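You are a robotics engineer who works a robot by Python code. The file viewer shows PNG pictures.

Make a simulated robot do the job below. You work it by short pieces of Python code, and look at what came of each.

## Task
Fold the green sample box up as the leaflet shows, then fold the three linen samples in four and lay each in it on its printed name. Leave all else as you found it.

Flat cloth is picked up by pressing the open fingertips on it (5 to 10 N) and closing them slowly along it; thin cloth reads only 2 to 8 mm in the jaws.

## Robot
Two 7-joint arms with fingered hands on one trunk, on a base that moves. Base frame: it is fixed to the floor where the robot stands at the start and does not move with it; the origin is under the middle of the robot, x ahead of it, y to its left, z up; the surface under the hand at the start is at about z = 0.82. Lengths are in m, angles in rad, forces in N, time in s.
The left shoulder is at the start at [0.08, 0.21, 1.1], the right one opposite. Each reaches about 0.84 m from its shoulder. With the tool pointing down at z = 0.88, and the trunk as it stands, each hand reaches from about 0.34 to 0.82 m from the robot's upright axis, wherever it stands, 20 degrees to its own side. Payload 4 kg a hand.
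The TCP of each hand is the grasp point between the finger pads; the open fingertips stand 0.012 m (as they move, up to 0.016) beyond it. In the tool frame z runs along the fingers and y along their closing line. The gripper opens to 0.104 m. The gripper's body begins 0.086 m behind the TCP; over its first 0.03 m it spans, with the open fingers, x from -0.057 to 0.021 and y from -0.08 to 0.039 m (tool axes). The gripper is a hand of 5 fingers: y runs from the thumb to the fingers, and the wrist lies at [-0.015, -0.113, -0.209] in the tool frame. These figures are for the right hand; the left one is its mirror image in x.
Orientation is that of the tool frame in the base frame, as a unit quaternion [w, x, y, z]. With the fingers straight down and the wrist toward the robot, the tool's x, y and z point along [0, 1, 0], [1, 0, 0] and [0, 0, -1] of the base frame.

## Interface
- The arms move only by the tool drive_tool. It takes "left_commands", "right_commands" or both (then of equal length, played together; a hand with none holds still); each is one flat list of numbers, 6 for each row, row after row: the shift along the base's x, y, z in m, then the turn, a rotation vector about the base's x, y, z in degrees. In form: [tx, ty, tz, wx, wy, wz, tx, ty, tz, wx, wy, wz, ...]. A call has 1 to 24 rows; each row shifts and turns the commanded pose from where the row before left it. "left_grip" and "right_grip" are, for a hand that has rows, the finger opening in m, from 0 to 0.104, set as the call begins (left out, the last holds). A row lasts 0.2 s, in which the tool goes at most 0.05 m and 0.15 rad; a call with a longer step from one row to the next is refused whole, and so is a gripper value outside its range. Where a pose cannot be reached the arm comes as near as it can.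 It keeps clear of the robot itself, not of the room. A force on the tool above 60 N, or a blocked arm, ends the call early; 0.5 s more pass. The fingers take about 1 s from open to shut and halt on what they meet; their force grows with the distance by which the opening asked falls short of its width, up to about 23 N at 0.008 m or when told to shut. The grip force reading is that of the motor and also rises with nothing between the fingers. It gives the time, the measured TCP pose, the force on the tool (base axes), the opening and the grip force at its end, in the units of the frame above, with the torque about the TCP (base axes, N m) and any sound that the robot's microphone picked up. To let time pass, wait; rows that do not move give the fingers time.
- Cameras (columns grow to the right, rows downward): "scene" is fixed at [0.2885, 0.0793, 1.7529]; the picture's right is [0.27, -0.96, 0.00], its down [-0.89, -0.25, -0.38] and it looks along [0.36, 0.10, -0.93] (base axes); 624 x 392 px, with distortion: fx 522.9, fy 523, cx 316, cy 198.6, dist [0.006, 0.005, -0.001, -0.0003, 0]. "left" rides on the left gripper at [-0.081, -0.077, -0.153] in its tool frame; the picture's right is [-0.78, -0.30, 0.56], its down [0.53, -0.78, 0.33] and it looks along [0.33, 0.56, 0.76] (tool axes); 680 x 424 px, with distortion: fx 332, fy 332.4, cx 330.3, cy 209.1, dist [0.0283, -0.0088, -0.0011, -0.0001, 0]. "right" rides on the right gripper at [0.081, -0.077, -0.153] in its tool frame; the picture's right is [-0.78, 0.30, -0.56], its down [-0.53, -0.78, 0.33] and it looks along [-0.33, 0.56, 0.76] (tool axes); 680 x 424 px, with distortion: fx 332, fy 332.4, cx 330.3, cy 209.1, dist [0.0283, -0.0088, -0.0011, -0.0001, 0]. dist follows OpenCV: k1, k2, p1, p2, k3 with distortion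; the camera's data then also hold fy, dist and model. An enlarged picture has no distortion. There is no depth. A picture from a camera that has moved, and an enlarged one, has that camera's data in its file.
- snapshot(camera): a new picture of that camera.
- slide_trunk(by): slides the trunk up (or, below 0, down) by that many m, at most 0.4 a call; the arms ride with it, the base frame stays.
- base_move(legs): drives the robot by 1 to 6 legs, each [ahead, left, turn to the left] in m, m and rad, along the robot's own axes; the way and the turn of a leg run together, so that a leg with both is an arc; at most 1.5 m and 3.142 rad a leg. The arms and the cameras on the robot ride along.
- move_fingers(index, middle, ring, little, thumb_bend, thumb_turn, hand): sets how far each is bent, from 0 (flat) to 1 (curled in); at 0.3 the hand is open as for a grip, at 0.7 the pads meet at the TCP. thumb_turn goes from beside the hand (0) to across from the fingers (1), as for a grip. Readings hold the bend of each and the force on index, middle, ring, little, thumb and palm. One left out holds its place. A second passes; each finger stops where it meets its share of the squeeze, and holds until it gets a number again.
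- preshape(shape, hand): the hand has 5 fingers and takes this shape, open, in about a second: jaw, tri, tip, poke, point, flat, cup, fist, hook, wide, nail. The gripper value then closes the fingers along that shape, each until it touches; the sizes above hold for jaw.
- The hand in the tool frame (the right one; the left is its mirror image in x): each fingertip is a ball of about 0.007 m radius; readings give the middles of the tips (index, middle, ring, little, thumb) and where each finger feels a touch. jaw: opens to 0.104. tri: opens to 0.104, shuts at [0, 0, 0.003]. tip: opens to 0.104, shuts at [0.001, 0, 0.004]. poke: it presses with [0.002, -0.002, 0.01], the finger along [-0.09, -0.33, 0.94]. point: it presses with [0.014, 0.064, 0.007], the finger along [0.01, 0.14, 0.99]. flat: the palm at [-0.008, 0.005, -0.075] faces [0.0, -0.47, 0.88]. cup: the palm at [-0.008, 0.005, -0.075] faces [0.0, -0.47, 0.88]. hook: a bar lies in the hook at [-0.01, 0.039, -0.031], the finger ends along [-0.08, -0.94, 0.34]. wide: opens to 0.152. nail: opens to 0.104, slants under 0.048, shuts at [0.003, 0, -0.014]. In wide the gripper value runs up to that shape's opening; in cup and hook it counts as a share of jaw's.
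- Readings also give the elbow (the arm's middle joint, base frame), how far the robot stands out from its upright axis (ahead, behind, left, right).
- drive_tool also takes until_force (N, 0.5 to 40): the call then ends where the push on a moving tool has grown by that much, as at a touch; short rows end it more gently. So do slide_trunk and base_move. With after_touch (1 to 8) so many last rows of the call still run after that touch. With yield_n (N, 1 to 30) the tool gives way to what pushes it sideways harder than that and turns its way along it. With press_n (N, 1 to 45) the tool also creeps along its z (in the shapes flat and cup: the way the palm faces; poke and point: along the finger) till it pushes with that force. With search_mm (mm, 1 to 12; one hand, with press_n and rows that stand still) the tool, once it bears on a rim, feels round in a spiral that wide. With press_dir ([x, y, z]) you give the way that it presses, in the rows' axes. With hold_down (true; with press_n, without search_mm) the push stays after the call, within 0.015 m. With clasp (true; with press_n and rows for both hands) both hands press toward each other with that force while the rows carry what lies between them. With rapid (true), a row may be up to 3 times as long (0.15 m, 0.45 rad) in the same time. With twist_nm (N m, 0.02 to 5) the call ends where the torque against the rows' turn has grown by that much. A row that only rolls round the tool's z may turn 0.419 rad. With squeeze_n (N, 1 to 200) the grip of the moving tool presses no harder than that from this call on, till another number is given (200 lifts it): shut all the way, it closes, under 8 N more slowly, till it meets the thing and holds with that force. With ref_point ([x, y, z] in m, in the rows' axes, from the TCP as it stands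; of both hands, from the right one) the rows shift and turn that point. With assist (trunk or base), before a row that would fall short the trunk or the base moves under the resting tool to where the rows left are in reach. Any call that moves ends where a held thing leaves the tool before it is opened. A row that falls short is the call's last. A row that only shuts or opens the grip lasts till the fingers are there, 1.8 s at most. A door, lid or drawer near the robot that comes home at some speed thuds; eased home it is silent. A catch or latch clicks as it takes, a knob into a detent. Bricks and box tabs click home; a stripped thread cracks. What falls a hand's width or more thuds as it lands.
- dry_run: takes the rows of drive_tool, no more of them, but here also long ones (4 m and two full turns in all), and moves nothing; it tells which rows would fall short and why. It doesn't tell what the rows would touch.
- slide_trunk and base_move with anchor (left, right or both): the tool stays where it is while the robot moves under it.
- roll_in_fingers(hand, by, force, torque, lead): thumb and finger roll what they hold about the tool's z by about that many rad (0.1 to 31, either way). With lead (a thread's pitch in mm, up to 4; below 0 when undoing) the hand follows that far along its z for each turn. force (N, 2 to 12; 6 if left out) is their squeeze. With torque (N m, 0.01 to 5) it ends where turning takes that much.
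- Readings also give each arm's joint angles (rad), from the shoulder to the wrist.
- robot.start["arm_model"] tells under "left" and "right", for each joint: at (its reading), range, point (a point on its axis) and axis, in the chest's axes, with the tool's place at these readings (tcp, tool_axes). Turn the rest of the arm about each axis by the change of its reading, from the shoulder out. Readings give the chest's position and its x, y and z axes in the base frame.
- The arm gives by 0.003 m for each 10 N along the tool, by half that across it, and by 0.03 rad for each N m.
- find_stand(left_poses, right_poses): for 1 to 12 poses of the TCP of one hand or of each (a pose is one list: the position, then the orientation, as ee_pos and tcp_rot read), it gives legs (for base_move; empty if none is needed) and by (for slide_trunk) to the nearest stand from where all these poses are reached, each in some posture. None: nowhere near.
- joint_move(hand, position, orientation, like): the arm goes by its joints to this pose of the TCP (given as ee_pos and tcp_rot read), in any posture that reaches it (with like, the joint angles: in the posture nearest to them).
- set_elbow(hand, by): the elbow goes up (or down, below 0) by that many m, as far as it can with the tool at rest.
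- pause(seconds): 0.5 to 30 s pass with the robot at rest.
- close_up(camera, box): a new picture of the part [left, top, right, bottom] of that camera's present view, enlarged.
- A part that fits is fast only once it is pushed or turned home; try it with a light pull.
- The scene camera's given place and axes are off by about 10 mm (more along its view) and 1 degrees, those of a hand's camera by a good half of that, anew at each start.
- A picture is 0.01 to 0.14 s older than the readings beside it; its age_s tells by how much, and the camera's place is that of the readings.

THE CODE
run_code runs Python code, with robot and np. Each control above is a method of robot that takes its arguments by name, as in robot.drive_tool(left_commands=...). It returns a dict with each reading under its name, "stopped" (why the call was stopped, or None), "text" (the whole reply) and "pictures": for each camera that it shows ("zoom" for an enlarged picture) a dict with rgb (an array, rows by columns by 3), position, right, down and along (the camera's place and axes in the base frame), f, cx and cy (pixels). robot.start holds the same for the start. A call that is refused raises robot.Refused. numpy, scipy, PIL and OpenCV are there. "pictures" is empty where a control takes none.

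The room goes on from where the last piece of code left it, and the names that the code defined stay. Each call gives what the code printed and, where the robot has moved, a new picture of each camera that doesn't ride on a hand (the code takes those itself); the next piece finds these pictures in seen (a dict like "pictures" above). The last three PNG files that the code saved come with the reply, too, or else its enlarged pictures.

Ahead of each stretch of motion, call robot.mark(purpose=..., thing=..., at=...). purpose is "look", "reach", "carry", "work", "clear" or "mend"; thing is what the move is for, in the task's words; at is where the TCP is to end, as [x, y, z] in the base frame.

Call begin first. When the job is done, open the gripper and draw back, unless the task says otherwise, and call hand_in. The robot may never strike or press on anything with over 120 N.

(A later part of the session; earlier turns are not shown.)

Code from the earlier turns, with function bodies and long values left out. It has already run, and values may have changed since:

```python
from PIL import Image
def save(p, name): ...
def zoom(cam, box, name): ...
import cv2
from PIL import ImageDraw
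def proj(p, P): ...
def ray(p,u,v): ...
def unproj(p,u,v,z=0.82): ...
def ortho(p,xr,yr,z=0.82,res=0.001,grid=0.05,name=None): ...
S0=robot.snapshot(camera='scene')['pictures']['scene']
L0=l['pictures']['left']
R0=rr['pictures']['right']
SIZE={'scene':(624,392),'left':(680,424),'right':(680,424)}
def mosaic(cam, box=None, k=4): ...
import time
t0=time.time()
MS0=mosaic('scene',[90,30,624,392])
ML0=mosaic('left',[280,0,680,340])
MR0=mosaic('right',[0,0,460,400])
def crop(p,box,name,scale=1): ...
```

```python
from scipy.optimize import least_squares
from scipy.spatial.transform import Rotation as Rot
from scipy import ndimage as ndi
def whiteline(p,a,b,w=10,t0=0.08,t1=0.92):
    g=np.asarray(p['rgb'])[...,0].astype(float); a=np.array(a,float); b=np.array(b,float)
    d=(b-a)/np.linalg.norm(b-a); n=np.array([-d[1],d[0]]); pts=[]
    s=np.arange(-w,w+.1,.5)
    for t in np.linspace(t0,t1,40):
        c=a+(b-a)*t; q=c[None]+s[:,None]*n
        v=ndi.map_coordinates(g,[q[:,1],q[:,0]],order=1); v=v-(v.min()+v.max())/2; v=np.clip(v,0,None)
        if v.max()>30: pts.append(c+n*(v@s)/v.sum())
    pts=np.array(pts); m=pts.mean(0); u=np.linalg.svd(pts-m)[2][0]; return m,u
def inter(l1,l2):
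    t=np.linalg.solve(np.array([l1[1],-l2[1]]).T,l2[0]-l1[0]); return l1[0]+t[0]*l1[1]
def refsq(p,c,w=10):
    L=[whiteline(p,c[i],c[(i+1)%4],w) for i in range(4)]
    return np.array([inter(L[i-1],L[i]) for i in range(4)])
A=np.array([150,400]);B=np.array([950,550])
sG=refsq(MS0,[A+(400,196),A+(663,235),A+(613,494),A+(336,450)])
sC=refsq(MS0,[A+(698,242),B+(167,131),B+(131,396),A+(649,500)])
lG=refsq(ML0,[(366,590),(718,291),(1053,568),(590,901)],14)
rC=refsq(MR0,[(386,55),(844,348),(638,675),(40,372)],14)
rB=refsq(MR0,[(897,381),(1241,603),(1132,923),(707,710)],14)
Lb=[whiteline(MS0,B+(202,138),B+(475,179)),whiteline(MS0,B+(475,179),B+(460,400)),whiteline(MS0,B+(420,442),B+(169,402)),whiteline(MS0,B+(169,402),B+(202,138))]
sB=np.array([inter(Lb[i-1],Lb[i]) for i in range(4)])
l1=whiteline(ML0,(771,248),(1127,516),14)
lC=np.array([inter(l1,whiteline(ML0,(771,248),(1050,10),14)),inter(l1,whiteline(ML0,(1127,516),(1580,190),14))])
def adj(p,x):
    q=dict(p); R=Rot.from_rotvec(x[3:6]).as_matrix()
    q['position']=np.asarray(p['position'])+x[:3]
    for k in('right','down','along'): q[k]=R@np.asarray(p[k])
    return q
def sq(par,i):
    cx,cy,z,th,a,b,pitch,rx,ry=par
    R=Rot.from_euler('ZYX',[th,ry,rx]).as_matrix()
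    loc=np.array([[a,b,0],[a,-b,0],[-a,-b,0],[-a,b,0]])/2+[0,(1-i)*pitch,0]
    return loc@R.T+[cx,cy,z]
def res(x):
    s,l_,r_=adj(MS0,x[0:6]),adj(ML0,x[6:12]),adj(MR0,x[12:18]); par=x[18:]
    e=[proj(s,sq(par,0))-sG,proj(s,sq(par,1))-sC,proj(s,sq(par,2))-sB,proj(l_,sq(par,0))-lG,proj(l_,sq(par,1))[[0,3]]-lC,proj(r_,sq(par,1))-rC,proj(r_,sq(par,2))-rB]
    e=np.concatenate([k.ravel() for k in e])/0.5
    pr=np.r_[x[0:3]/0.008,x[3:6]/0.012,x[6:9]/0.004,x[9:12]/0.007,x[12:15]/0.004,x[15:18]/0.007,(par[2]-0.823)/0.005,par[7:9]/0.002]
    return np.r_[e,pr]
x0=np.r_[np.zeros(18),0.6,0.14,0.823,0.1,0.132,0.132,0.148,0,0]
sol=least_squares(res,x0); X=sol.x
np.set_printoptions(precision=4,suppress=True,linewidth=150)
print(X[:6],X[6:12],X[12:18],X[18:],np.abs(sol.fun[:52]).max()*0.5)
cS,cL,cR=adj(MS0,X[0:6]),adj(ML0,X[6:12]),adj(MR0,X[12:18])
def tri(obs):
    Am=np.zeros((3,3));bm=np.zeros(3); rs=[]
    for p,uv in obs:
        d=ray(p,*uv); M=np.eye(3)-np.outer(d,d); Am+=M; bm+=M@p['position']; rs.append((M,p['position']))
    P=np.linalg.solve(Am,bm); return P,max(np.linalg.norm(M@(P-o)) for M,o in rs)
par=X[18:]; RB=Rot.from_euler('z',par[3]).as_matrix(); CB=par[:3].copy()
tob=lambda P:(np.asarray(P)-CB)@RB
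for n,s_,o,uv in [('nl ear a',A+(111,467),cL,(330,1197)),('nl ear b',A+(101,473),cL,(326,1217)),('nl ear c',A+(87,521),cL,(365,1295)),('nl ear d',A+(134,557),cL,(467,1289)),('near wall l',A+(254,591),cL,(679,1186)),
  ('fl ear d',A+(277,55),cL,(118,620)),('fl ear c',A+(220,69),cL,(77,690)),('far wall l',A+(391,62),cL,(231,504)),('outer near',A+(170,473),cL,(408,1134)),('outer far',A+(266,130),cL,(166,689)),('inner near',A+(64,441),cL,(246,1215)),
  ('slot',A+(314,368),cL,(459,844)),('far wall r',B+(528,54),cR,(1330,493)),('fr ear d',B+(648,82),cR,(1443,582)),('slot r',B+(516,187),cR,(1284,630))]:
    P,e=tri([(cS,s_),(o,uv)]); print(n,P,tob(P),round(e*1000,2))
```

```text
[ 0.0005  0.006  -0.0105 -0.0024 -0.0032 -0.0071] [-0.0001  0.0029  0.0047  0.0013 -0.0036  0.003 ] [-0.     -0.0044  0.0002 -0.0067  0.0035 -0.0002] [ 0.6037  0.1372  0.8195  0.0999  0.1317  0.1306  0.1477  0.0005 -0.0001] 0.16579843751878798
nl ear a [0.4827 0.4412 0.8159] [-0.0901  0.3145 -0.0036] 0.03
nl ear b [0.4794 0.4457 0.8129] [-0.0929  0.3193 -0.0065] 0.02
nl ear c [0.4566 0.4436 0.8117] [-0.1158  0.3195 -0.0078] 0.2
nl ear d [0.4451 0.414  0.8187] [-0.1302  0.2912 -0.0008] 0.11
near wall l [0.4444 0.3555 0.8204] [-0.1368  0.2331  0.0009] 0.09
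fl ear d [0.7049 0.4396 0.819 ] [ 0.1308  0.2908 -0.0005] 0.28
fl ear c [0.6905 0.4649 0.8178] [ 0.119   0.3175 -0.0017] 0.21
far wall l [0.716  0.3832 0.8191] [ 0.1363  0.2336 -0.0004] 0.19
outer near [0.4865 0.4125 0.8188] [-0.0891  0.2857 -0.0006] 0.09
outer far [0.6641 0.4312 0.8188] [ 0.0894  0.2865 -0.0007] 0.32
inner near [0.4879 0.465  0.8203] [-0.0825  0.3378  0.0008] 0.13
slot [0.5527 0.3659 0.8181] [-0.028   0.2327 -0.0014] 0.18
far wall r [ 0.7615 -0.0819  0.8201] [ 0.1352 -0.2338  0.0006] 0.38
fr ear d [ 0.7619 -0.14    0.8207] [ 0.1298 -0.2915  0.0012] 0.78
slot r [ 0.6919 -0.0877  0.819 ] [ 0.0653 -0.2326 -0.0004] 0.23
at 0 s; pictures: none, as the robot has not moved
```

```python
def orthob(p,ur,vr,z=0.0,res=0.00025,grid=0.01,name=None,RB_=None,CB_=None):
    RB_=RB if RB_ is None else RB_; CB_=CB if CB_ is None else CB_
    xs=np.arange(ur[1],ur[0],-res); ys=np.arange(vr[1],vr[0],-res)
    Y,Xx=np.meshgrid(ys,xs); P=np.stack([Xx,Y,np.full_like(Xx,z)],-1)@RB_.T+CB_
    uv=proj(p,P).astype(np.float32)
    im=Image.fromarray(cv2.remap(np.asarray(p['rgb']).astype(np.uint8),uv[...,0],uv[...,1],cv2.INTER_CUBIC))
    if grid:
        d=ImageDraw.Draw(im,'RGBA')
        for x in np.arange(np.ceil(ur[0]/grid)*grid,ur[1],grid):
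            r=(ur[1]-x)/res; d.line([(0,r),(im.width,r)],fill=(255,0,255,45)); d.text((1,r),'%d'%round(x*1000),fill=(255,255,0,255))
        for y in np.arange(np.ceil(vr[0]/grid)*grid,vr[1],grid):
            c=(vr[1]-y)/res; d.line([(c,0),(c,im.height)],fill=(255,0,255,45)); d.text((c+1,1),'%d'%round(y*1000),fill=(255,255,0,255))
    if name: im.save(name)
    return im
orthob(cL,(-0.15,0.0),(0.2,0.36),res=0.0002,name='a.png')
orthob(cS,(0.0,0.15),(-0.36,-0.2),res=0.0002,name='b.png')
orthob(cR,(-0.15,0.0),(-0.36,-0.2),res=0.0002,name='c.png')
```

```text
at 0 s; pictures: a.png, b.png, c.png
```

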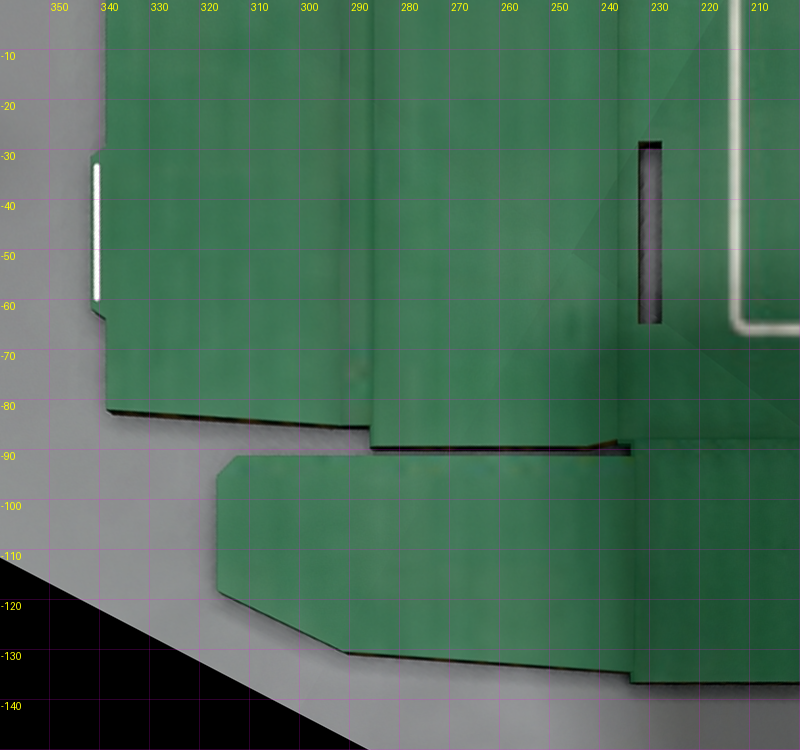

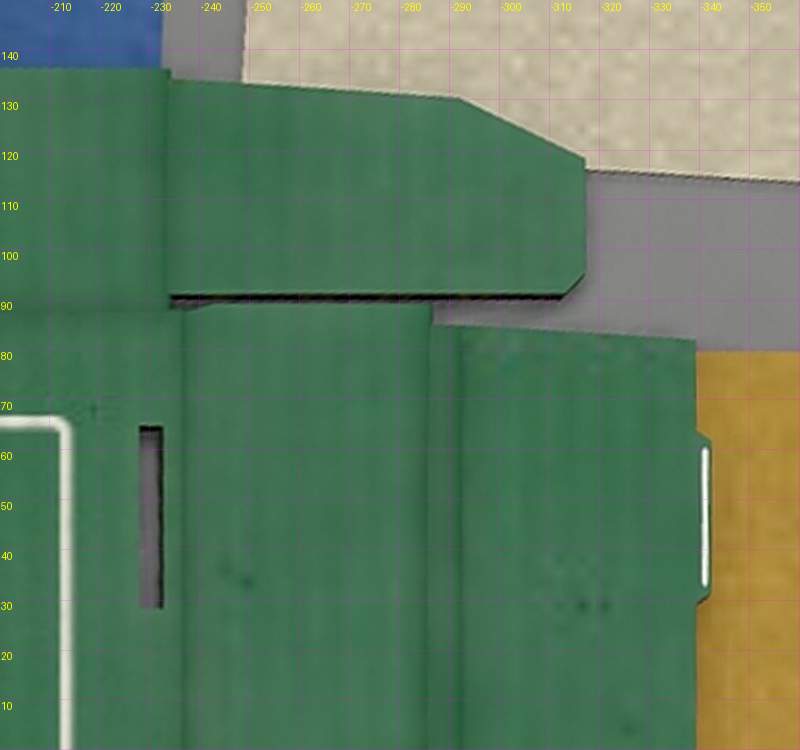

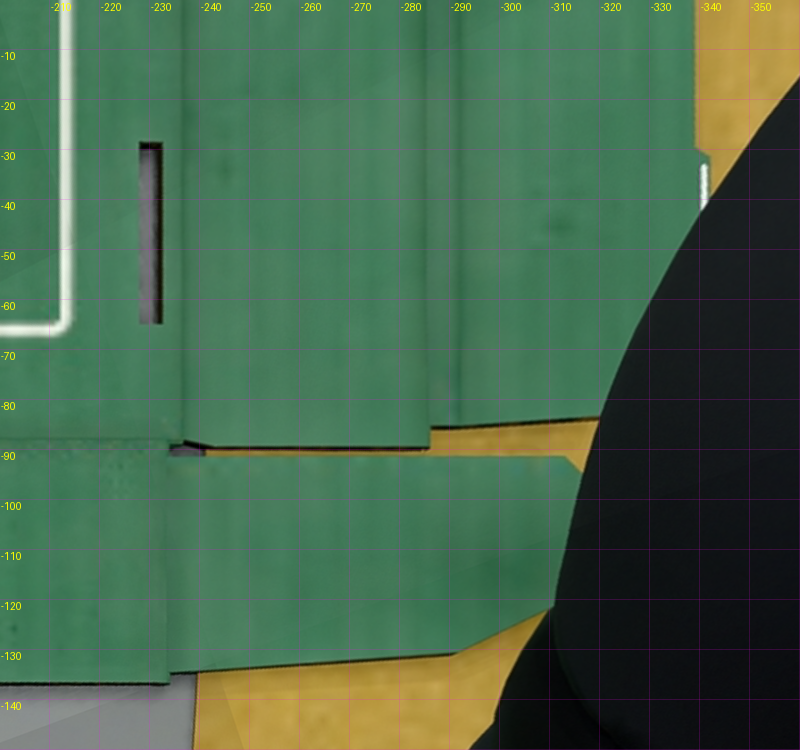

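```python
zoom('right',[240,335,355,410],'a.png')
zoom('left',[310,345,425,420],'b.png')
zoom('scene',[0,100,312,392],'c.png')
print(robot.start['text'][-600:])
print([m for m in dir(robot) if not m.startswith('_')])
```

```text
[0.3, 0.3, 0.3, 0.3, 0.3, 0.97]
right_finger forces: [0.0, 0.1, 0.0, 0.1, 0.0, 0.0]
right_fingertips: [[0.0059, 0.0576, 0.0036], [-0.0109, 0.0586, 0.004], [-0.0279, 0.0587, 0.0004], [-0.0433, 0.0565, -0.0189], [0.0001, -0.0587, 0.0023]]
right_joint angles: [-0.988, 1.134, 0.548, 1.897, -0.946, -2.012, -0.255]
right_elbow: [0.2156, 0.0173, 0.9565]
trunk travel left (down, up): [-0.475, 0.365]
robot x, y, heading: [-0.0004, 0.0007, 0.003]
stands out: [0.528, 0.27, 0.491, 0.298]
chest position: [0.0024, 0.0021, 1.0991]
chest axes: [[1.0, 0.0, -0.0023], [0.0, 1.0, -0.0015], [0.0023, 0.0015, 1.0]]
['Refused', 'start']
at 0 s; pictures: a.png, b.png, c.png
```

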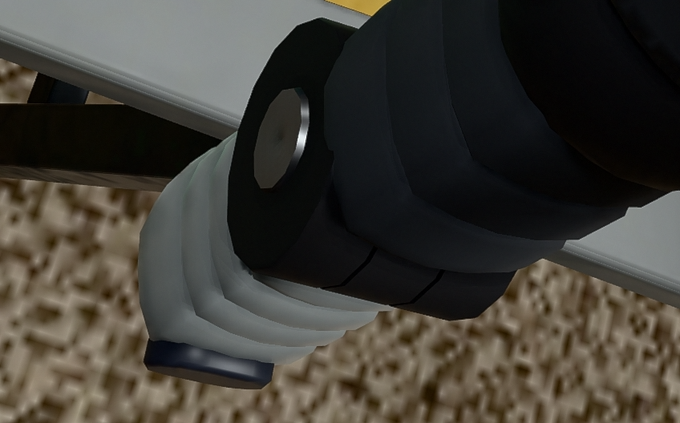

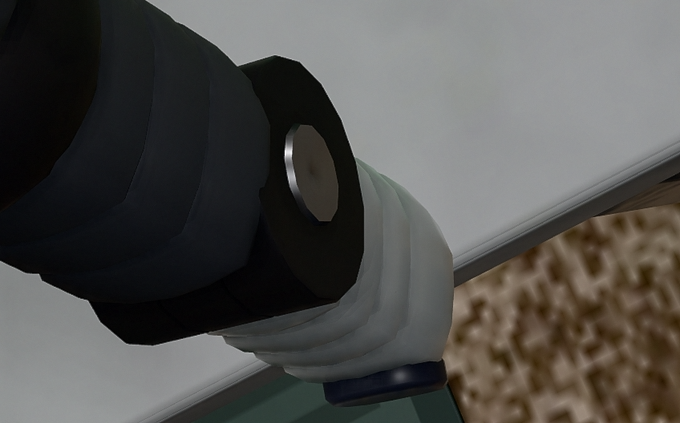

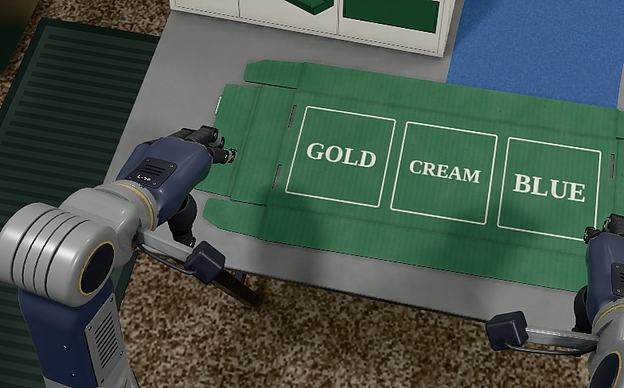

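```python
XS=X[0:6].copy()
def quat2R(q): return Rot.from_quat([q[1],q[2],q[3],q[0]]).as_matrix()
def R2quat(R):
    q=Rot.from_matrix(R).as_quat(); return np.array([q[3],q[0],q[1],q[2]])
# hand camera corrections in tool frame
HC={}
for h,x in (('left',X[6:12]),('right',X[12:18])):
    R=quat2R(robot.start[h+'_tcp_rot']); HC[h]=np.r_[R.T@x[:3],R.T@x[3:]]
sS0=adj(S0,XS); sL0=adj(L0,X[6:12]); sR0=adj(R0,X[12:18])
ZT=0.8175
ortho(sS0,(0.35,1.1),(-0.45,0.65),z=ZT,name='a.png')
# leaflet crossing points
zs=robot.close_up(camera='scene',box=[100,0,360,160])['pictures']['zoom']; zs=adj(zs,XS)
zl=robot.close_up(camera='left',box=[40,0,280,150])['pictures']['zoom']; zl=adj(zl,X[6:12])
print('cross',tri([(zs,(175,121)),(zl,(449,236))]))
print('left mid',tri([(zs,(51,100)),(zl,(331,366))]))
for uv in [(61,257),(553,343),(592,154)]: print(unproj(zs,*uv,z=ZT))
P1=unproj(zs,61,257,ZT);P2=unproj(zs,553,343,ZT);P3=tri([(zs,(175,121)),(zl,(449,236))])[0]
n=np.cross(P2-P1,P3-P1); n/=np.linalg.norm(n); print(n)
d=ray(zl,24,123); o=zl['position']; print('top left',o+d*((P1-o)@n)/(d@n))
```

```text
cross (array([0.8248, 0.504 , 0.943 ]), np.float64(0.00020221895858884548))
left mid (array([0.819 , 0.6048, 0.942 ]), np.float64(0.000487742076752652))
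[0.7497 0.6122 0.8175]
[0.7798 0.185  0.8175]
[0.9728 0.1992 0.8175]
[-0.8793 -0.0618  0.4723]
top left [0.8933 0.6167 1.0853]
at 0 s; pictures: a.png
```

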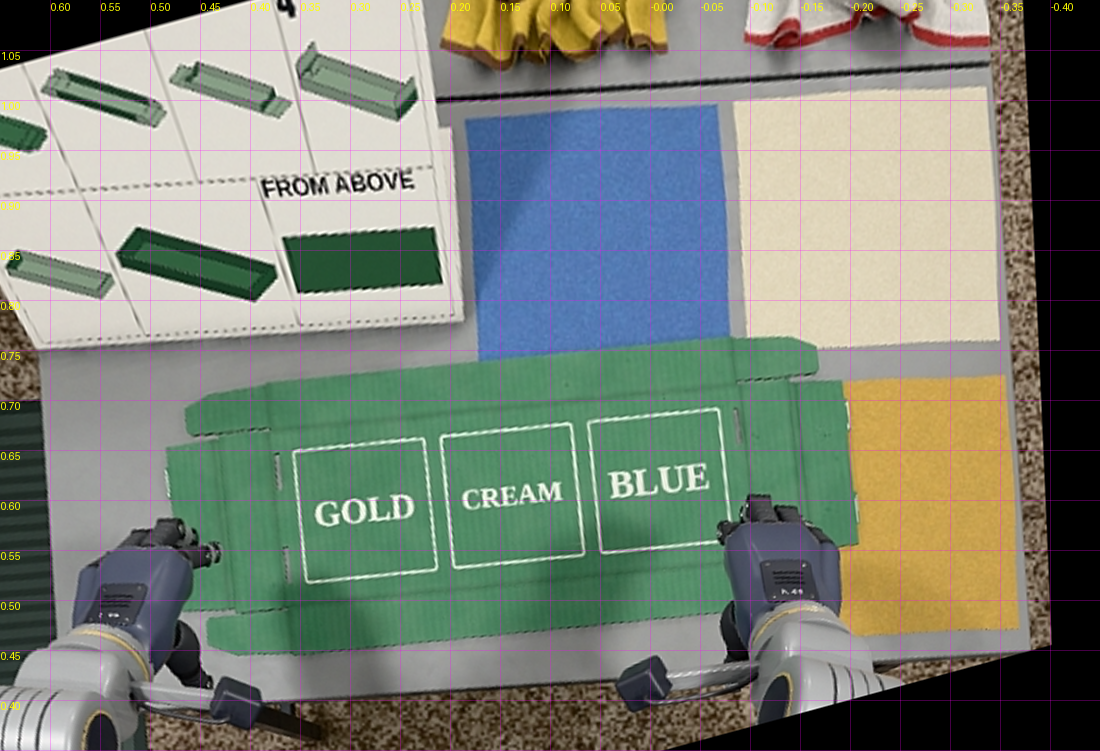

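```python
ST=robot.start
def pose(st,h): return np.array(st[h+'_ee_pos']),quat2R(st[h+'_tcp_rot'])
def fixcam(p,cam,st=None):
    if cam=='scene': return adj(p,XS)
    R=pose(st,cam)[1]; return adj(p,np.r_[R@HC[cam][:3],R@HC[cam][3:]])
def zoomc(cam,box,name=None):
    r=robot.close_up(camera=cam,box=[int(b) for b in box]); p=fixcam(r['pictures']['zoom'],cam,ST)
    if name: save(p,name)
    return p
def tips(st,h):
    P,R=pose(st,h); return P+np.array(st[h+'_fingertips'])@R.T
def drawballs(p,pts,r,name):
    im=Image.fromarray(np.asarray(p['rgb']).astype(np.uint8)); d=ImageDraw.Draw(im)
    for c in pts:
        v=c-p['position']; v/=np.linalg.norm(v); a=np.cross(v,[0.1,0.2,1]); a/=np.linalg.norm(a); b=np.cross(v,a)
        t=np.linspace(0,2*np.pi,40); uv=proj(p,c+r*(np.outer(np.cos(t),a)+np.outer(np.sin(t),b)))
        d.line([tuple(x) for x in uv],fill=(255,0,0)); u=proj(p,c); d.ellipse([u[0]-2,u[1]-2,u[0]+2,u[1]+2],fill=(255,0,0))
    im.save(name)
p=zoomc('left',[270,310,440,424]); drawballs(p,tips(ST,'left'),0.007,'a.png')
p=zoomc('left',[230,150,350,240]); drawballs(p,tips(ST,'left'),0.007,'b.png')
p=zoomc('scene',[95,190,195,300]); drawballs(p,tips(ST,'left'),0.007,'c.png')
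```

```text
at 0 s; pictures: a.png, b.png, c.png
```

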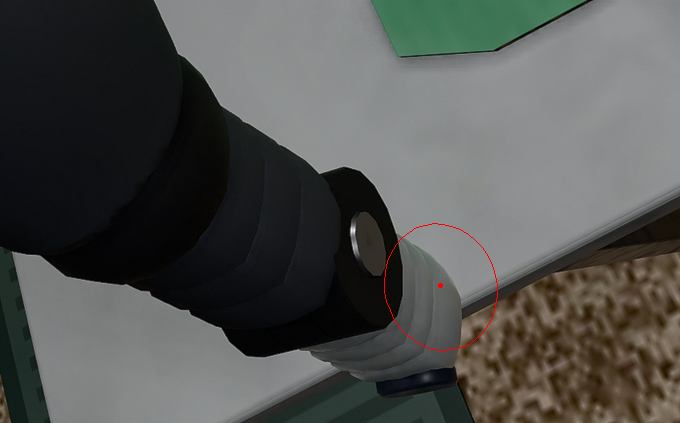

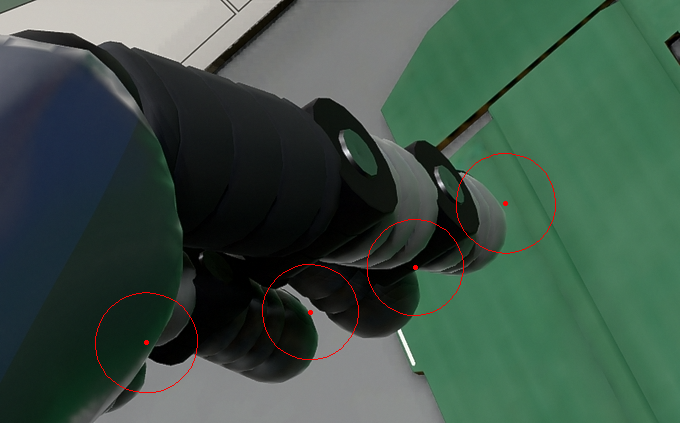

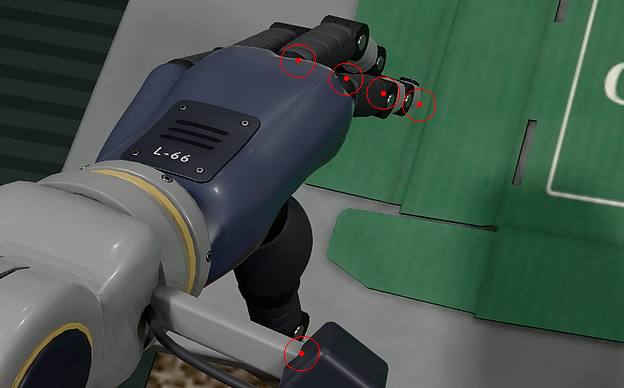

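```python
pLt=robot.close_up(camera='left',box=[270,310,440,424])['pictures']['zoom']
pLf=robot.close_up(camera='left',box=[230,150,350,240])['pictures']['zoom']
pRf=robot.close_up(camera='right',box=[315,145,435,235])['pictures']['zoom']
pRt=robot.close_up(camera='right',box=[235,310,405,424])['pictures']['zoom']
drawballs(fixcam(pRf,'right',ST),tips(ST,'right'),0.007,'a.png')
drawballs(fixcam(pRt,'right',ST),tips(ST,'right'),0.007,'b.png')
p=zoomc('scene',[425,250,529,315]); drawballs(p,tips(ST,'right'),0.007,'c.png')
```

```text
at 0 s; pictures: a.png, b.png, c.png
```

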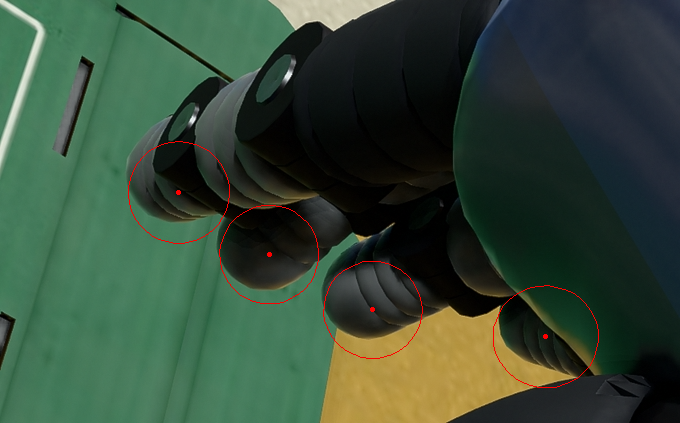

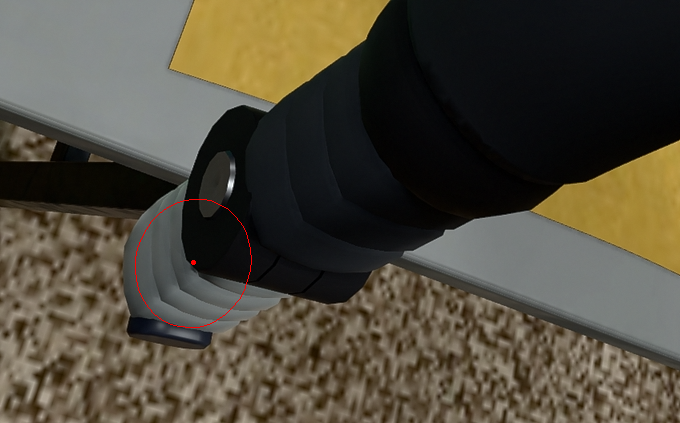

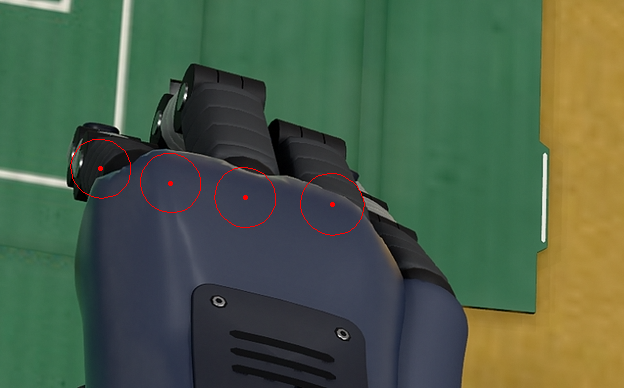

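```python
tL=tips(ST,'left'); tR=tips(ST,'right')
oLf=np.array([(458,225),(370,288),(269,334),(98,365)]); oLt=np.array([(395,305)])
oRf=np.array([(177,172),(268,241),(371,289),(548,322)]); oRt=np.array([(190,258)])
def res2(x):
    r=res(x); r[-3]*=0.5
    e=[proj(adj(pLf,x[6:12]),tL[:4])-oLf,proj(adj(pLt,x[6:12]),tL[4:])-oLt,proj(adj(pRf,x[12:18]),tR[:4])-oRf,proj(adj(pRt,x[12:18]),tR[4:])-oRt]
    return np.r_[r,np.concatenate([k.ravel() for k in e])/8]
sol=least_squares(res2,X); X2=sol.x
print(X2[:6],X2[6:12],X2[12:18],X2[18:],np.abs(sol.fun[:52]).max()*0.5, sol.fun[-20:]*8)
cov=np.linalg.inv(sol.jac.T@sol.jac); print(np.sqrt(np.diag(cov))[18:])
X=X2; XS=X[0:6].copy()
for h,x in (('left',X[6:12]),('right',X[12:18])):
    R=quat2R(robot.start[h+'_tcp_rot']); HC[h]=np.r_[R.T@x[:3],R.T@x[3:]]
par=X[18:]; RB=Rot.from_euler('z',par[3]).as_matrix(); CB=par[:3].copy()
# thumb profile in the tool frame: rays cut with planes of constant tool x
def cut(p,uv,h,x):
    P,R=pose(ST,h); o=(p['position']-P)@R; d=ray(p,*uv)@R; return o+d*(x-o[0])/d[0]
pp=fixcam(pRt,'right',ST)
for n,uv,x in [('joint cap',(217,184),0.009),('nail tip near corner',(128,330),0.004),('nail rear near corner',(210,345),0.004)]:
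    print(n,cut(pp,uv,'right',x))
pp=fixcam(pRf,'right',ST)
for n,uv,x in [('dip cap',(184,122),0.014),('pip cap',(275,78),0.015)]:
    print(n,cut(pp,uv,'right',x))
```

```text
[ 0.0024  0.0036 -0.0205 -0.0033 -0.0025 -0.0087] [ 0.0005 -0.0029  0.0019  0.0006 -0.0033  0.0014] [ 0.0001 -0.0067 -0.0026 -0.0075  0.0039 -0.0017] [ 0.601   0.1328  0.8208  0.0984  0.13    0.1289  0.1459 -0.0002  0.0002] 0.17061502382762228 [ 4.1615 -1.8971  2.8765 -1.2876 -0.7921 -2.6767  4.0876 -1.7265 -1.662   4.8549 -0.6616  1.5457 -0.0012 -4.0663  1.8363  4.0625  0.1435 -2.2769
 -2.7679 -2.1356]
[0.0017 0.0005 0.0023 0.0019 0.0007 0.0006 0.0007 0.0016 0.0018]
joint cap [ 0.009  -0.0533 -0.0168]
nail tip near corner [ 0.004  -0.0681  0.0024]
nail rear near corner [ 0.004  -0.0675 -0.0177]
dip cap [ 0.014   0.0525 -0.0111]
pip cap [ 0.015   0.046  -0.0328]
at 0 s; pictures: none, as the robot has not moved
```

```python
AM=robot.start['arm_model']
def rodr(a,t):
    K=np.array([[0,-a[2],a[1]],[a[2],0,-a[0]],[-a[1],a[0],0]]); return np.eye(3)+np.sin(t)*K+(1-np.cos(t))*K@K
AMn={h:dict(at=np.array(AM[h]['at']),rng=np.array(AM[h]['range']),pt=np.array(AM[h]['point']),ax=np.array([np.array(a)/np.linalg.norm(a) for a in AM[h]['axis']]),tcp=np.array(AM[h]['tcp']),R=np.array(AM[h]['tool_axes']).T) for h in('left','right')}
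def fk(h,q):
    m=AMn[h]; R=np.eye(3); t=np.zeros(3); pts=[];axs=[]
    for i in range(7):
        p=R@m['pt'][i]+t; a=R@m['ax'][i]; pts.append(p); axs.append(a)
        Q=rodr(a,q[i]-m['at'][i]); R=Q@R; t=Q@(t-p)+p
    return R@m['tcp']+t,R@m['R'],np.array(pts),np.array(axs)
def ik(h,P,R,q0,it=80):
    m=AMn[h]; q=np.array(q0,float)
    for _ in range(it):
        p,Rr,pts,axs=fk(h,q); e=np.r_[P-p,0.3*Rot.from_matrix(R@Rr.T).as_rotvec()]
        if np.linalg.norm(e)<3e-4: return q,True
        J=np.vstack([np.cross(axs,p-pts).T,0.3*axs.T])
        for k in range(2):
            dq=J.T@np.linalg.solve(J@J.T+1e-4*np.eye(6),e)
            bad=((q<=m['rng'][:,0]+1e-6)&(dq<0))|((q>=m['rng'][:,1]-1e-6)&(dq>0))
            if not bad.any(): break
            J[:,bad]=0
        dq*=min(1,0.3/np.abs(dq).max()); q=np.clip(q+dq,m['rng'][:,0],m['rng'][:,1])
    return q,False
rng=np.random.default_rng(0)
def best(h,P,R,chest=(0,0,1.1),yaw=0,n=14):
    Rz=Rot.from_euler('z',yaw).as_matrix(); m=AMn[h]; out=[]
    for k in range(n):
        q0=np.clip(m['at']+rng.normal(0,0.6,7)*(k>0),m['rng'][:,0],m['rng'][:,1])
        q,ok=ik(h,Rz.T@(np.array(P)-chest),Rz.T@R,q0)
        if ok: out.append((np.min(np.minimum(q-m['rng'][:,0],m['rng'][:,1]-q)),q,Rz@fk(h,q)[2][3]+chest))
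    return max(out,key=lambda o:o[0]) if out else None
R0_=np.array([[0,1,0],[1,0,0],[0,0,-1.]]).T
def ori(yaw=0,tilt=0,roll=0):
    # yaw about the vertical (deg); tilt>0 raises the finger side (thumb low); roll about the closing line
    return Rot.from_euler('z',yaw,degrees=True).as_matrix()@Rot.from_euler('y',-tilt,degrees=True).as_matrix()@Rot.from_euler('x',roll,degrees=True).as_matrix()@R0_
print(ori(0,30))
tests=[('right',(0.61,0.03,0.83),ori(95)),('right',(0.61,0.03,0.83),ori(50)),('left',(0.47,0.28,0.83),ori(5,20)),('left',(0.70,0.28,0.83),ori(5,-15)),('left',(0.57,0.46,0.83),ori(-85,20)),('left',(0.58,0.36,0.86),ori(-85,0)),('right',(0.635,-0.19,0.83),ori(95,20)),('right',(0.62,-0.09,0.86),ori(95,0)),('left',(0.6,0.15,0.83),ori(-85))]
for h,P,R in tests:
    s=''
    for dz in (0,0.1,0.2,0.3):
        b=best(h,P,R,(0,0,1.1+dz)); s+=' | '+('none' if b is None else '%.2f el %s'%(b[0],np.round(b[2],2)))
    print(h,P,s)
```

```text
[[ 0.     0.866  0.5  ]
 [ 1.     0.     0.   ]
 [ 0.     0.5   -0.866]]
right (0.61, 0.03, 0.83)  | 0.42 el [ 0.34 -0.06  1.06] | 0.14 el [ 0.34 -0.11  1.1 ] | none | none
right (0.61, 0.03, 0.83)  | 0.75 el [0.26 0.02 1.05] | 0.89 el [0.26 0.   1.09] | 0.60 el [ 0.26 -0.06  1.11] | none
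left (0.47, 0.28, 0.83)  | 0.42 el [0.07 0.21 0.8 ] | 0.64 el [0.03 0.15 0.91] | 0.95 el [0.01 0.18 1.01] | 1.04 el [0.03 0.19 1.1 ]
left (0.7, 0.28, 0.83)  | 0.45 el [0.35 0.33 1.04] | 0.25 el [0.34 0.28 1.08] | none | none
left (0.57, 0.46, 0.83)  | none | none | none | none
left (0.58, 0.36, 0.86)  | 0.29 el [0.29 0.41 1.05] | 0.26 el [0.3  0.38 1.09] | none | none
right (0.635, -0.19, 0.83)  | none | none | none | none
right (0.62, -0.09, 0.86)  | 0.34 el [ 0.36 -0.11  1.11] | 0.34 el [ 0.36 -0.13  1.14] | none | none
left (0.6, 0.15, 0.83)  | 0.67 el [0.32 0.37 1.04] | 0.63 el [0.31 0.33 1.05] | 0.20 el [0.32 0.28 1.15] | none
at 0 s; pictures: none, as the robot has not moved
```

```python
tests=[('right',(0.61,0.03,0.83),ori(95)),('left',(0.47,0.28,0.82),ori(5,20)),('left',(0.70,0.28,0.82),ori(5,-15)),('left',(0.57,0.46,0.82),ori(-85,20)),('left',(0.58,0.36,0.86),ori(-85,0)),('right',(0.635,-0.19,0.82),ori(95,20)),('right',(0.62,-0.09,0.86),ori(95,0)),('left',(0.6,0.15,0.83),ori(-85))]
for ch in [(0.1,0.0,1.15),(0.1,0.12,1.15),(0.14,0.12,1.18),(0.17,0.12,1.2)]:
    print('chest',ch)
    for h,P,R in tests:
        b=best(h,P,R,ch,n=10); print('  ',h,P,'none' if b is None else '%.2f el %s'%(b[0],np.round(b[2],2)))
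```

```text
chest (0.1, 0.0, 1.15)
   right (0.61, 0.03, 0.83) 0.23 el [ 0.36 -0.13  0.93]
   left (0.47, 0.28, 0.82) 0.30 el [0.06 0.1  0.89]
   left (0.7, 0.28, 0.82) 0.62 el [0.36 0.38 0.98]
   left (0.57, 0.46, 0.82) none
   left (0.58, 0.36, 0.86) 0.33 el [0.29 0.46 1.02]
   right (0.635, -0.19, 0.82) 0.19 el [ 0.48 -0.19  1.13]
   right (0.62, -0.09, 0.86) 0.07 el [ 0.38 -0.21  0.93]
   left (0.6, 0.15, 0.83) 0.69 el [0.35 0.41 1.01]
chest (0.1, 0.12, 1.15)
   right (0.61, 0.03, 0.83) 0.23 el [0.4 0.1 1.1]
   left (0.47, 0.28, 0.82) 0.28 el [0.01 0.18 0.95]
   left (0.7, 0.28, 0.82) 0.71 el [0.41 0.48 1.04]
   left (0.57, 0.46, 0.82) 0.20 el [0.29 0.54 0.97]
   left (0.58, 0.36, 0.86) 0.61 el [0.3  0.58 1.04]
   right (0.635, -0.19, 0.82) 0.12 el [ 0.46 -0.19  1.1 ]
   right (0.62, -0.09, 0.86) 0.24 el [0.46 0.01 1.16]
   left (0.6, 0.15, 0.83) 0.88 el [0.4  0.48 1.02]
chest (0.14, 0.12, 1.18)
   right (0.61, 0.03, 0.83) 0.45 el [0.45 0.1  1.19]
   left (0.47, 0.28, 0.82) 0.22 el [0.01 0.19 1.02]
   left (0.7, 0.28, 0.82) 0.81 el [0.45 0.51 1.12]
   left (0.57, 0.46, 0.82) 0.24 el [0.28 0.55 0.98]
   left (0.58, 0.36, 0.86) 0.65 el [0.31 0.58 1.05]
   right (0.635, -0.19, 0.82) 0.23 el [ 0.38 -0.29  1.02]
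   right (0.62, -0.09, 0.86) 0.25 el [0.49 0.03 1.18]
   left (0.6, 0.15, 0.83) 0.79 el [0.4  0.48 0.99]
chest (0.17, 0.12, 1.2)
   right (0.61, 0.03, 0.83) 0.17 el [ 0.36 -0.11  0.92]
   left (0.47, 0.28, 0.82) 0.19 el [-0.    0.27  1.04]
   left (0.7, 0.28, 0.82) 0.79 el [0.45 0.52 1.08]
   left (0.57, 0.46, 0.82) 0.33 el [0.28 0.56 1.01]
   left (0.58, 0.36, 0.86) 0.59 el [0.31 0.58 1.05]
   right (0.635, -0.19, 0.82) 0.16 el [ 0.54 -0.16  1.16]
   right (0.62, -0.09, 0.86) 0.28 el [0.52 0.04 1.2 ]
   left (0.6, 0.15, 0.83) 0.81 el [0.4  0.48 0.99]
at 0 s; pictures: none, as the robot has not moved
```

```python
from scipy.spatial.transform import Slerp
from scipy.interpolate import PchipInterpolator
LOG=[]
def upd(r):
    global ST
    if 'left_ee_pos' in r: ST=r
    LOG.append(r.get('text','')); return r
def show(r=None,hands=('left','right')):
    r=ST if r is None else r
    print('t',r['t'],'stopped',r['stopped'])
    for h in hands:
        print(' ',h,'pos',np.array(r[h+'_ee_pos']),'F',r[h+'_ft_force'],'M',r[h+'_moment'],'w',r[h+'_gripper_width'],'gf',r[h+'_grip_force'],'ff',r[h+'_finger forces'])
    known=set(robot.start.keys())
    ex={k:v for k,v in r.items() if k not in known}
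    if ex: print('  extra',ex)
    tx=[l for l in r['text'].split('\n') if not any(l.startswith(k+':') for k in r.keys()) and l.strip()]
    if tx: print('  text',tx)
def sample(wps,n=None,step=0.04,ang=0.125,ease=True):
    Ps=np.array([w[0] for w in wps],float); Rs=Rot.from_matrix([w[1] for w in wps])
    d=np.linalg.norm(np.diff(Ps,axis=0),axis=1)/step; a=(Rs[1:]*Rs[:-1].inv()).magnitude()/ang
    s=np.r_[0,np.cumsum(np.maximum(np.maximum(d,a),1e-3))]
    if n is None: return int(np.ceil(s[-1]+(1.0 if ease else 0)))
    if ease and n>=3:
        w=np.ones(n); w[0]=w[-1]=0.5
    else: w=np.ones(n)
    t=np.r_[0,np.cumsum(w)]/w.sum()*s[-1]; t=np.clip(t,0,s[-1])
    return PchipInterpolator(s,Ps)(t),Slerp(s,Rs)(t)
def torows(P,R):
    return np.c_[np.diff(P,axis=0),np.degrees((R[1:]*R[:-1].inv()).as_rotvec())]
def plan(left=None,right=None,step=0.04,ang=0.125,n=None,ease=True,frm=None):
    W={h:[(frm or {}).get(h) or pose(ST,h)]+list(w) for h,w in(('left',left),('right',right)) if w is not None}
    if n is None: n=max(sample(w,None,step,ang,ease) for w in W.values())
    while True:
        out={h:torows(*sample(w,n,step,ang,ease)) for h,w in W.items()}
        if all(np.linalg.norm(o[:,:3],axis=1).max()<0.0495 and np.linalg.norm(o[:,3:],axis=1).max()<8.5 for o in out.values()): return out
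        n+=1
def args(rows): return {h+'_commands':[float(round(x,5)) for x in np.asarray(r).ravel()] for h,r in rows.items()}
def dry(rows):
    r=robot.dry_run(**args(rows)); print('DRY',len(list(rows.values())[0]),'rows:',r['text'][:900]); return r
def drive(rows,quiet=False,**kw):
    n=len(list(rows.values())[0]); k=int(np.ceil(n/24)); cuts=np.linspace(0,n,k+1).astype(int)
    for a,b in zip(cuts[:-1],cuts[1:]):
        r=upd(robot.drive_tool(**args({h:v[a:b] for h,v in rows.items()}),**kw))
        if r['stopped']: break
    if not quiet: show(r)
    return r
def Bw(u,v,z=0): return CB+RB@np.array([u,v,z])
BY=np.degrees(par[3])
PRh=Bw(-0.012,-0.09,0.02); PLh=Bw(-0.135,0.15,0.035)
for yw in (70,80,90):
    rows=plan(left=[(PLh,ori(BY,15))],right=[(PRh+[0,0,0.06],ori(yw)),(PRh,ori(yw))]); dry(rows)
    R=ori(yw); cam=dict(position=PRh+R@[0.081,-0.077,-0.153],right=R@[-0.78,0.30,-0.56],down=R@[-0.53,-0.78,0.33],along=R@[-0.33,0.56,0.76],f=332,cx=330,cy=209)
    print(yw,proj(cam,Bw(-0.135,0.15,0.0)),proj(cam,Bw(0.135,0.15,0.0)),proj(cam,Bw(-0.087,0.23,0.05)))
```

```text
DRY 13 rows: every row is in reach
left fingertips at the last pose, as now bent (base frame): [[0.51, 0.268, 0.87], [0.509, 0.285, 0.869], [0.508, 0.301, 0.873], [0.498, 0.316, 0.891], [0.396, 0.262, 0.84]]
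right fingertips at the last pose, as now bent (base frame): [[0.611, 0.098, 0.838], [0.628, 0.093, 0.837], [0.644, 0.087, 0.841], [0.657, 0.08, 0.86], [0.577, -0.014, 0.839]]
70 [136.7208 -91.9802] [416.4979  61.5833] [ 237.4822 -188.0354]
DRY 14 rows: every row is in reach
left fingertips at the last pose, as now bent (base frame): [[0.509, 0.268, 0.87], [0.509, 0.285, 0.869], [0.507, 0.302, 0.873], [0.498, 0.316, 0.891], [0.396, 0.263, 0.84]]
right fingertips at the last pose, as now bent (base frame): [[0.601, 0.099, 0.838], [0.618, 0.097, 0.837], [0.635, 0.094, 0.841], [0.649, 0.09, 0.86], [0.587, -0.017, 0.839]]
80 [205.9599 -69.9346] [444.5945  94.4954] [ 305.8192 -138.6664]
DRY 16 rows: every row is in reach
left fingertips at the last pose, as now bent (base frame): [[0.509, 0.267, 0.87], [0.509, 0.284, 0.869], [0.507, 0.301, 0.873], [0.498, 0.315, 0.891], [0.396, 0.262, 0.84]]
right fingertips at the last pose, as now bent (base frame): [[0.591, 0.099, 0.838], [0.608, 0.1, 0.837], [0.625, 0.1, 0.841], [0.64, 0.098, 0.86], [0.597, -0.018, 0.839]]
90 [263.1151 -44.9474] [469.4078 128.9045] [360.7168 -93.227 ]
at 0 s; pictures: scene
```

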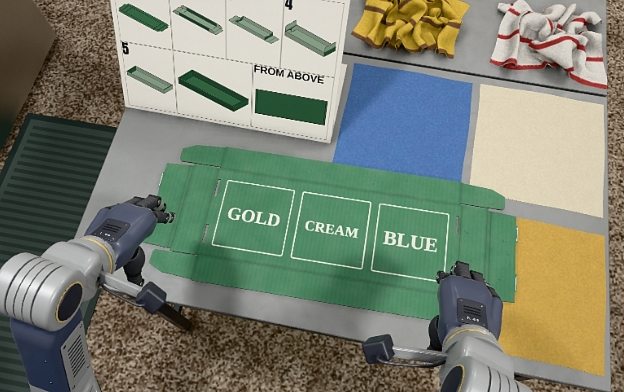

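```python
PRh=Bw(-0.014,-0.09,0.024); PLh=Bw(-0.122,0.15,0.03)
robot.mark(purpose='reach',thing='green sample box: near wall, and base to hold it down',at=[float(x) for x in PLh])
upd(robot.preshape(shape='nail',hand='left'))
rows=plan(left=[(PLh+[0,0,0.05],ori(BY,10)),(PLh,ori(BY,15))],right=[(PRh+[-0.01,-0.01,0.05],ori(60)),(PRh,ori(68))])
r=drive(rows,left_grip=0.04,right_grip=0.06)
print(ST['left_fingertips'],ST['left_bend'],ST['right_fingertips'])
print(tips(ST,'left'),tips(ST,'right'))
def snap(cam,name=None):
    p=fixcam(robot.snapshot(camera=cam)['pictures'][cam],cam,ST)
    if name: save(p,name)
    return p
drawballs(snap('left'),tips(ST,'left'),0.007,'a.png'); snap('right','b.png');
```

```text
t 4.2 stopped None
  left pos [0.4656 0.2696 0.8535] F [-0.1, 0.1, 0.1] M [0.01, -0.02, 0.0] w 0.0405 gf 0.1 ff [0.0, 0.0, 0.0, 0.0, 0.0, 0.0]
  right pos [0.5935 0.042  0.8455] F [0.0, 0.4, -0.5] M [0.0, -0.03, 0.0] w 0.0593 gf 0.2 ff [0.0, 0.1, 0.0, 0.1, 0.1, 0.1]
  extra {"left joints allow a turn about the tool's z of": [4.014, -1.047], "right joints allow a turn about the tool's z of": [2.443, -0.698]}
[[-0.001, 0.0269, -0.0139], [0.0092, -0.0035, -0.0464], [0.025, -0.0064, -0.0554], [0.0367, -0.0078, -0.0618], [-0.0011, -0.0279, -0.014]] [0.64, 0.93, 0.95, 0.96, 0.43, 1.0] [[0.0053, 0.0369, 0.0043], [-0.0103, 0.0372, 0.0045], [-0.0271, 0.0379, -0.0011], [-0.0422, 0.0366, -0.0114], [-0.0002, -0.0378, 0.0033]]
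[[0.4879 0.2709 0.874 ]
 [0.4492 0.2774 0.8973]
 [0.4425 0.2926 0.9052]
 [0.4383 0.3039 0.911 ]
 [0.4353 0.2655 0.8597]] [[0.6025 0.0782 0.8411]
 [0.6171 0.0725 0.8408]
 [0.6329 0.0668 0.8463]
 [0.6465 0.0599 0.8566]
 [0.5793 0.0069 0.8423]]
at 4 s; pictures: scene, a.png, b.png
```

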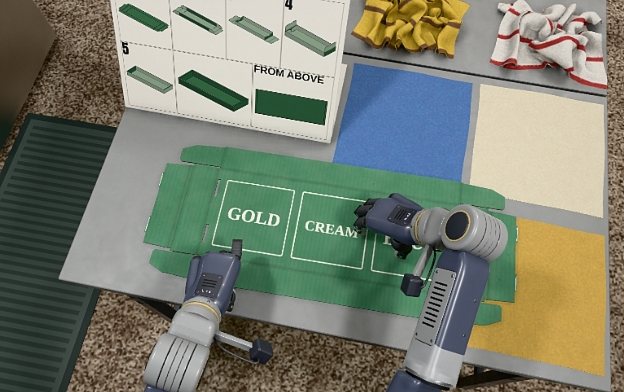

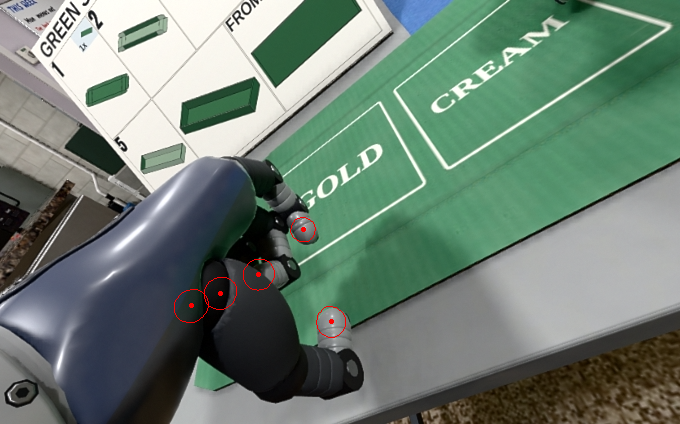

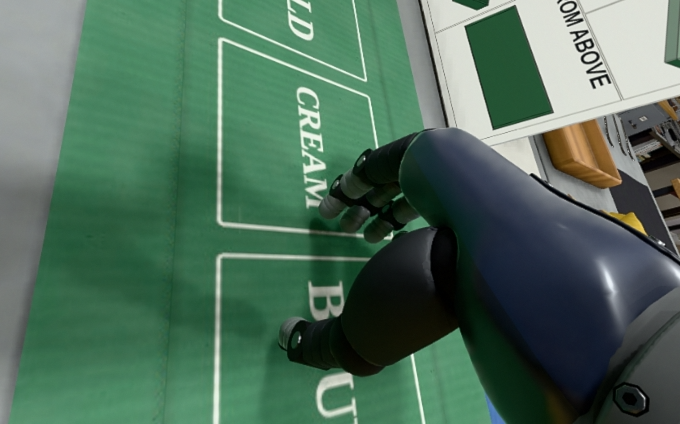

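```python
pa=zoomc('left',[260,295,420,410]); drawballs(pa,tips(ST,'left')[4:],0.007,'a.png')
pb=zoomc('left',[235,165,365,255]); drawballs(pb,tips(ST,'left')[:1],0.007,'b.png')
pc=zoomc('scene',[185,225,289,290],'c.png')
print(ST['left_joint angles'],ST['right_joint angles'],ST['left_elbow'],ST['right_elbow'],ST['chest position'])
```

```text
[1.354, 0.405, -1.255, 2.197, 0.255, -1.379, 0.246] [-0.679, 1.152, 0.92, 1.012, -0.234, -1.604, -1.182] [0.0882, 0.3252, 0.8231] [0.2802, -0.0261, 0.9661] [0.0025, 0.0016, 1.0991]
at 4 s; pictures: a.png, b.png, c.png
```

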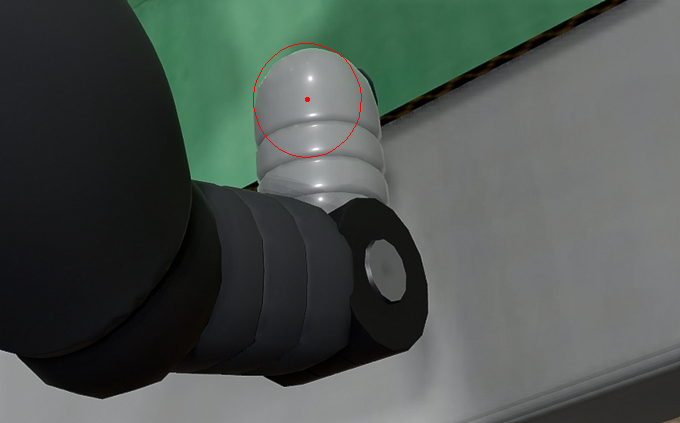

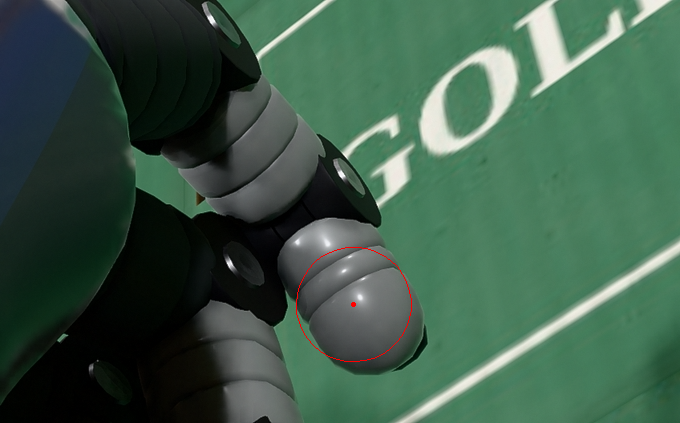

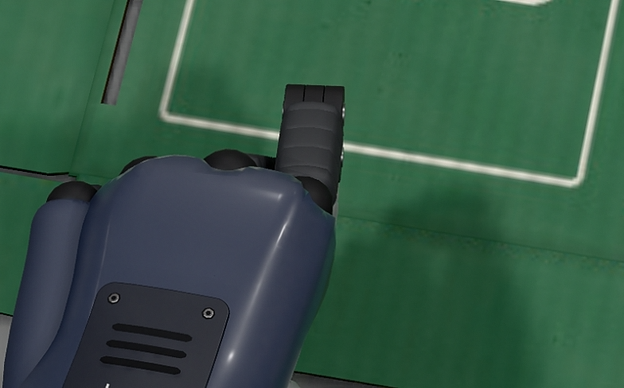

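```python
for x in (-0.008,-0.010,-0.012):
    print(x,'thumb ip',cut(pa,(386,270),'left',x),'index dip',cut(pb,(349,177),'left',x+0.002),'pip',cut(pb,(222,22),'left',x+0.001))
for x in (-0.001,-0.005):
    print('thumb nail corner',cut(pa,(368,72),'left',x),'index nail',cut(pb,(423,350),'left',x))
print('ball centres',cut(pa,(315,105),'left',-0.001),cut(pb,(366,316),'left',-0.001))
pl=snap('left'); pr=snap('right')
orthob(pl,(-0.16,0.1),(-0.1,0.26),res=0.0005,grid=0.02,name='a.png'); orthob(pr,(-0.16,0.15),(-0.2,0.16),res=0.0005,grid=0.02,name='b.png');
```

```text
-0.008 thumb ip [-0.008  -0.0514 -0.02  ] index dip [-0.006   0.0435 -0.0143] pip [-0.007   0.0583 -0.0346]
-0.01 thumb ip [-0.01   -0.0521 -0.0236] index dip [-0.008   0.0405 -0.0179] pip [-0.009   0.0548 -0.0377]
-0.012 thumb ip [-0.012  -0.0527 -0.0271] index dip [-0.01    0.0374 -0.0215] pip [-0.011   0.0513 -0.0408]
thumb nail corner [-0.001  -0.0222  0.0048] index nail [-0.001   0.0244 -0.0007]
thumb nail corner [-0.005  -0.0248 -0.0029] index nail [-0.005   0.0196 -0.0081]
ball centres [-0.001  -0.0284 -0.0123] [-0.001   0.0258 -0.012 ]
at 4 s; pictures: a.png, b.png
```

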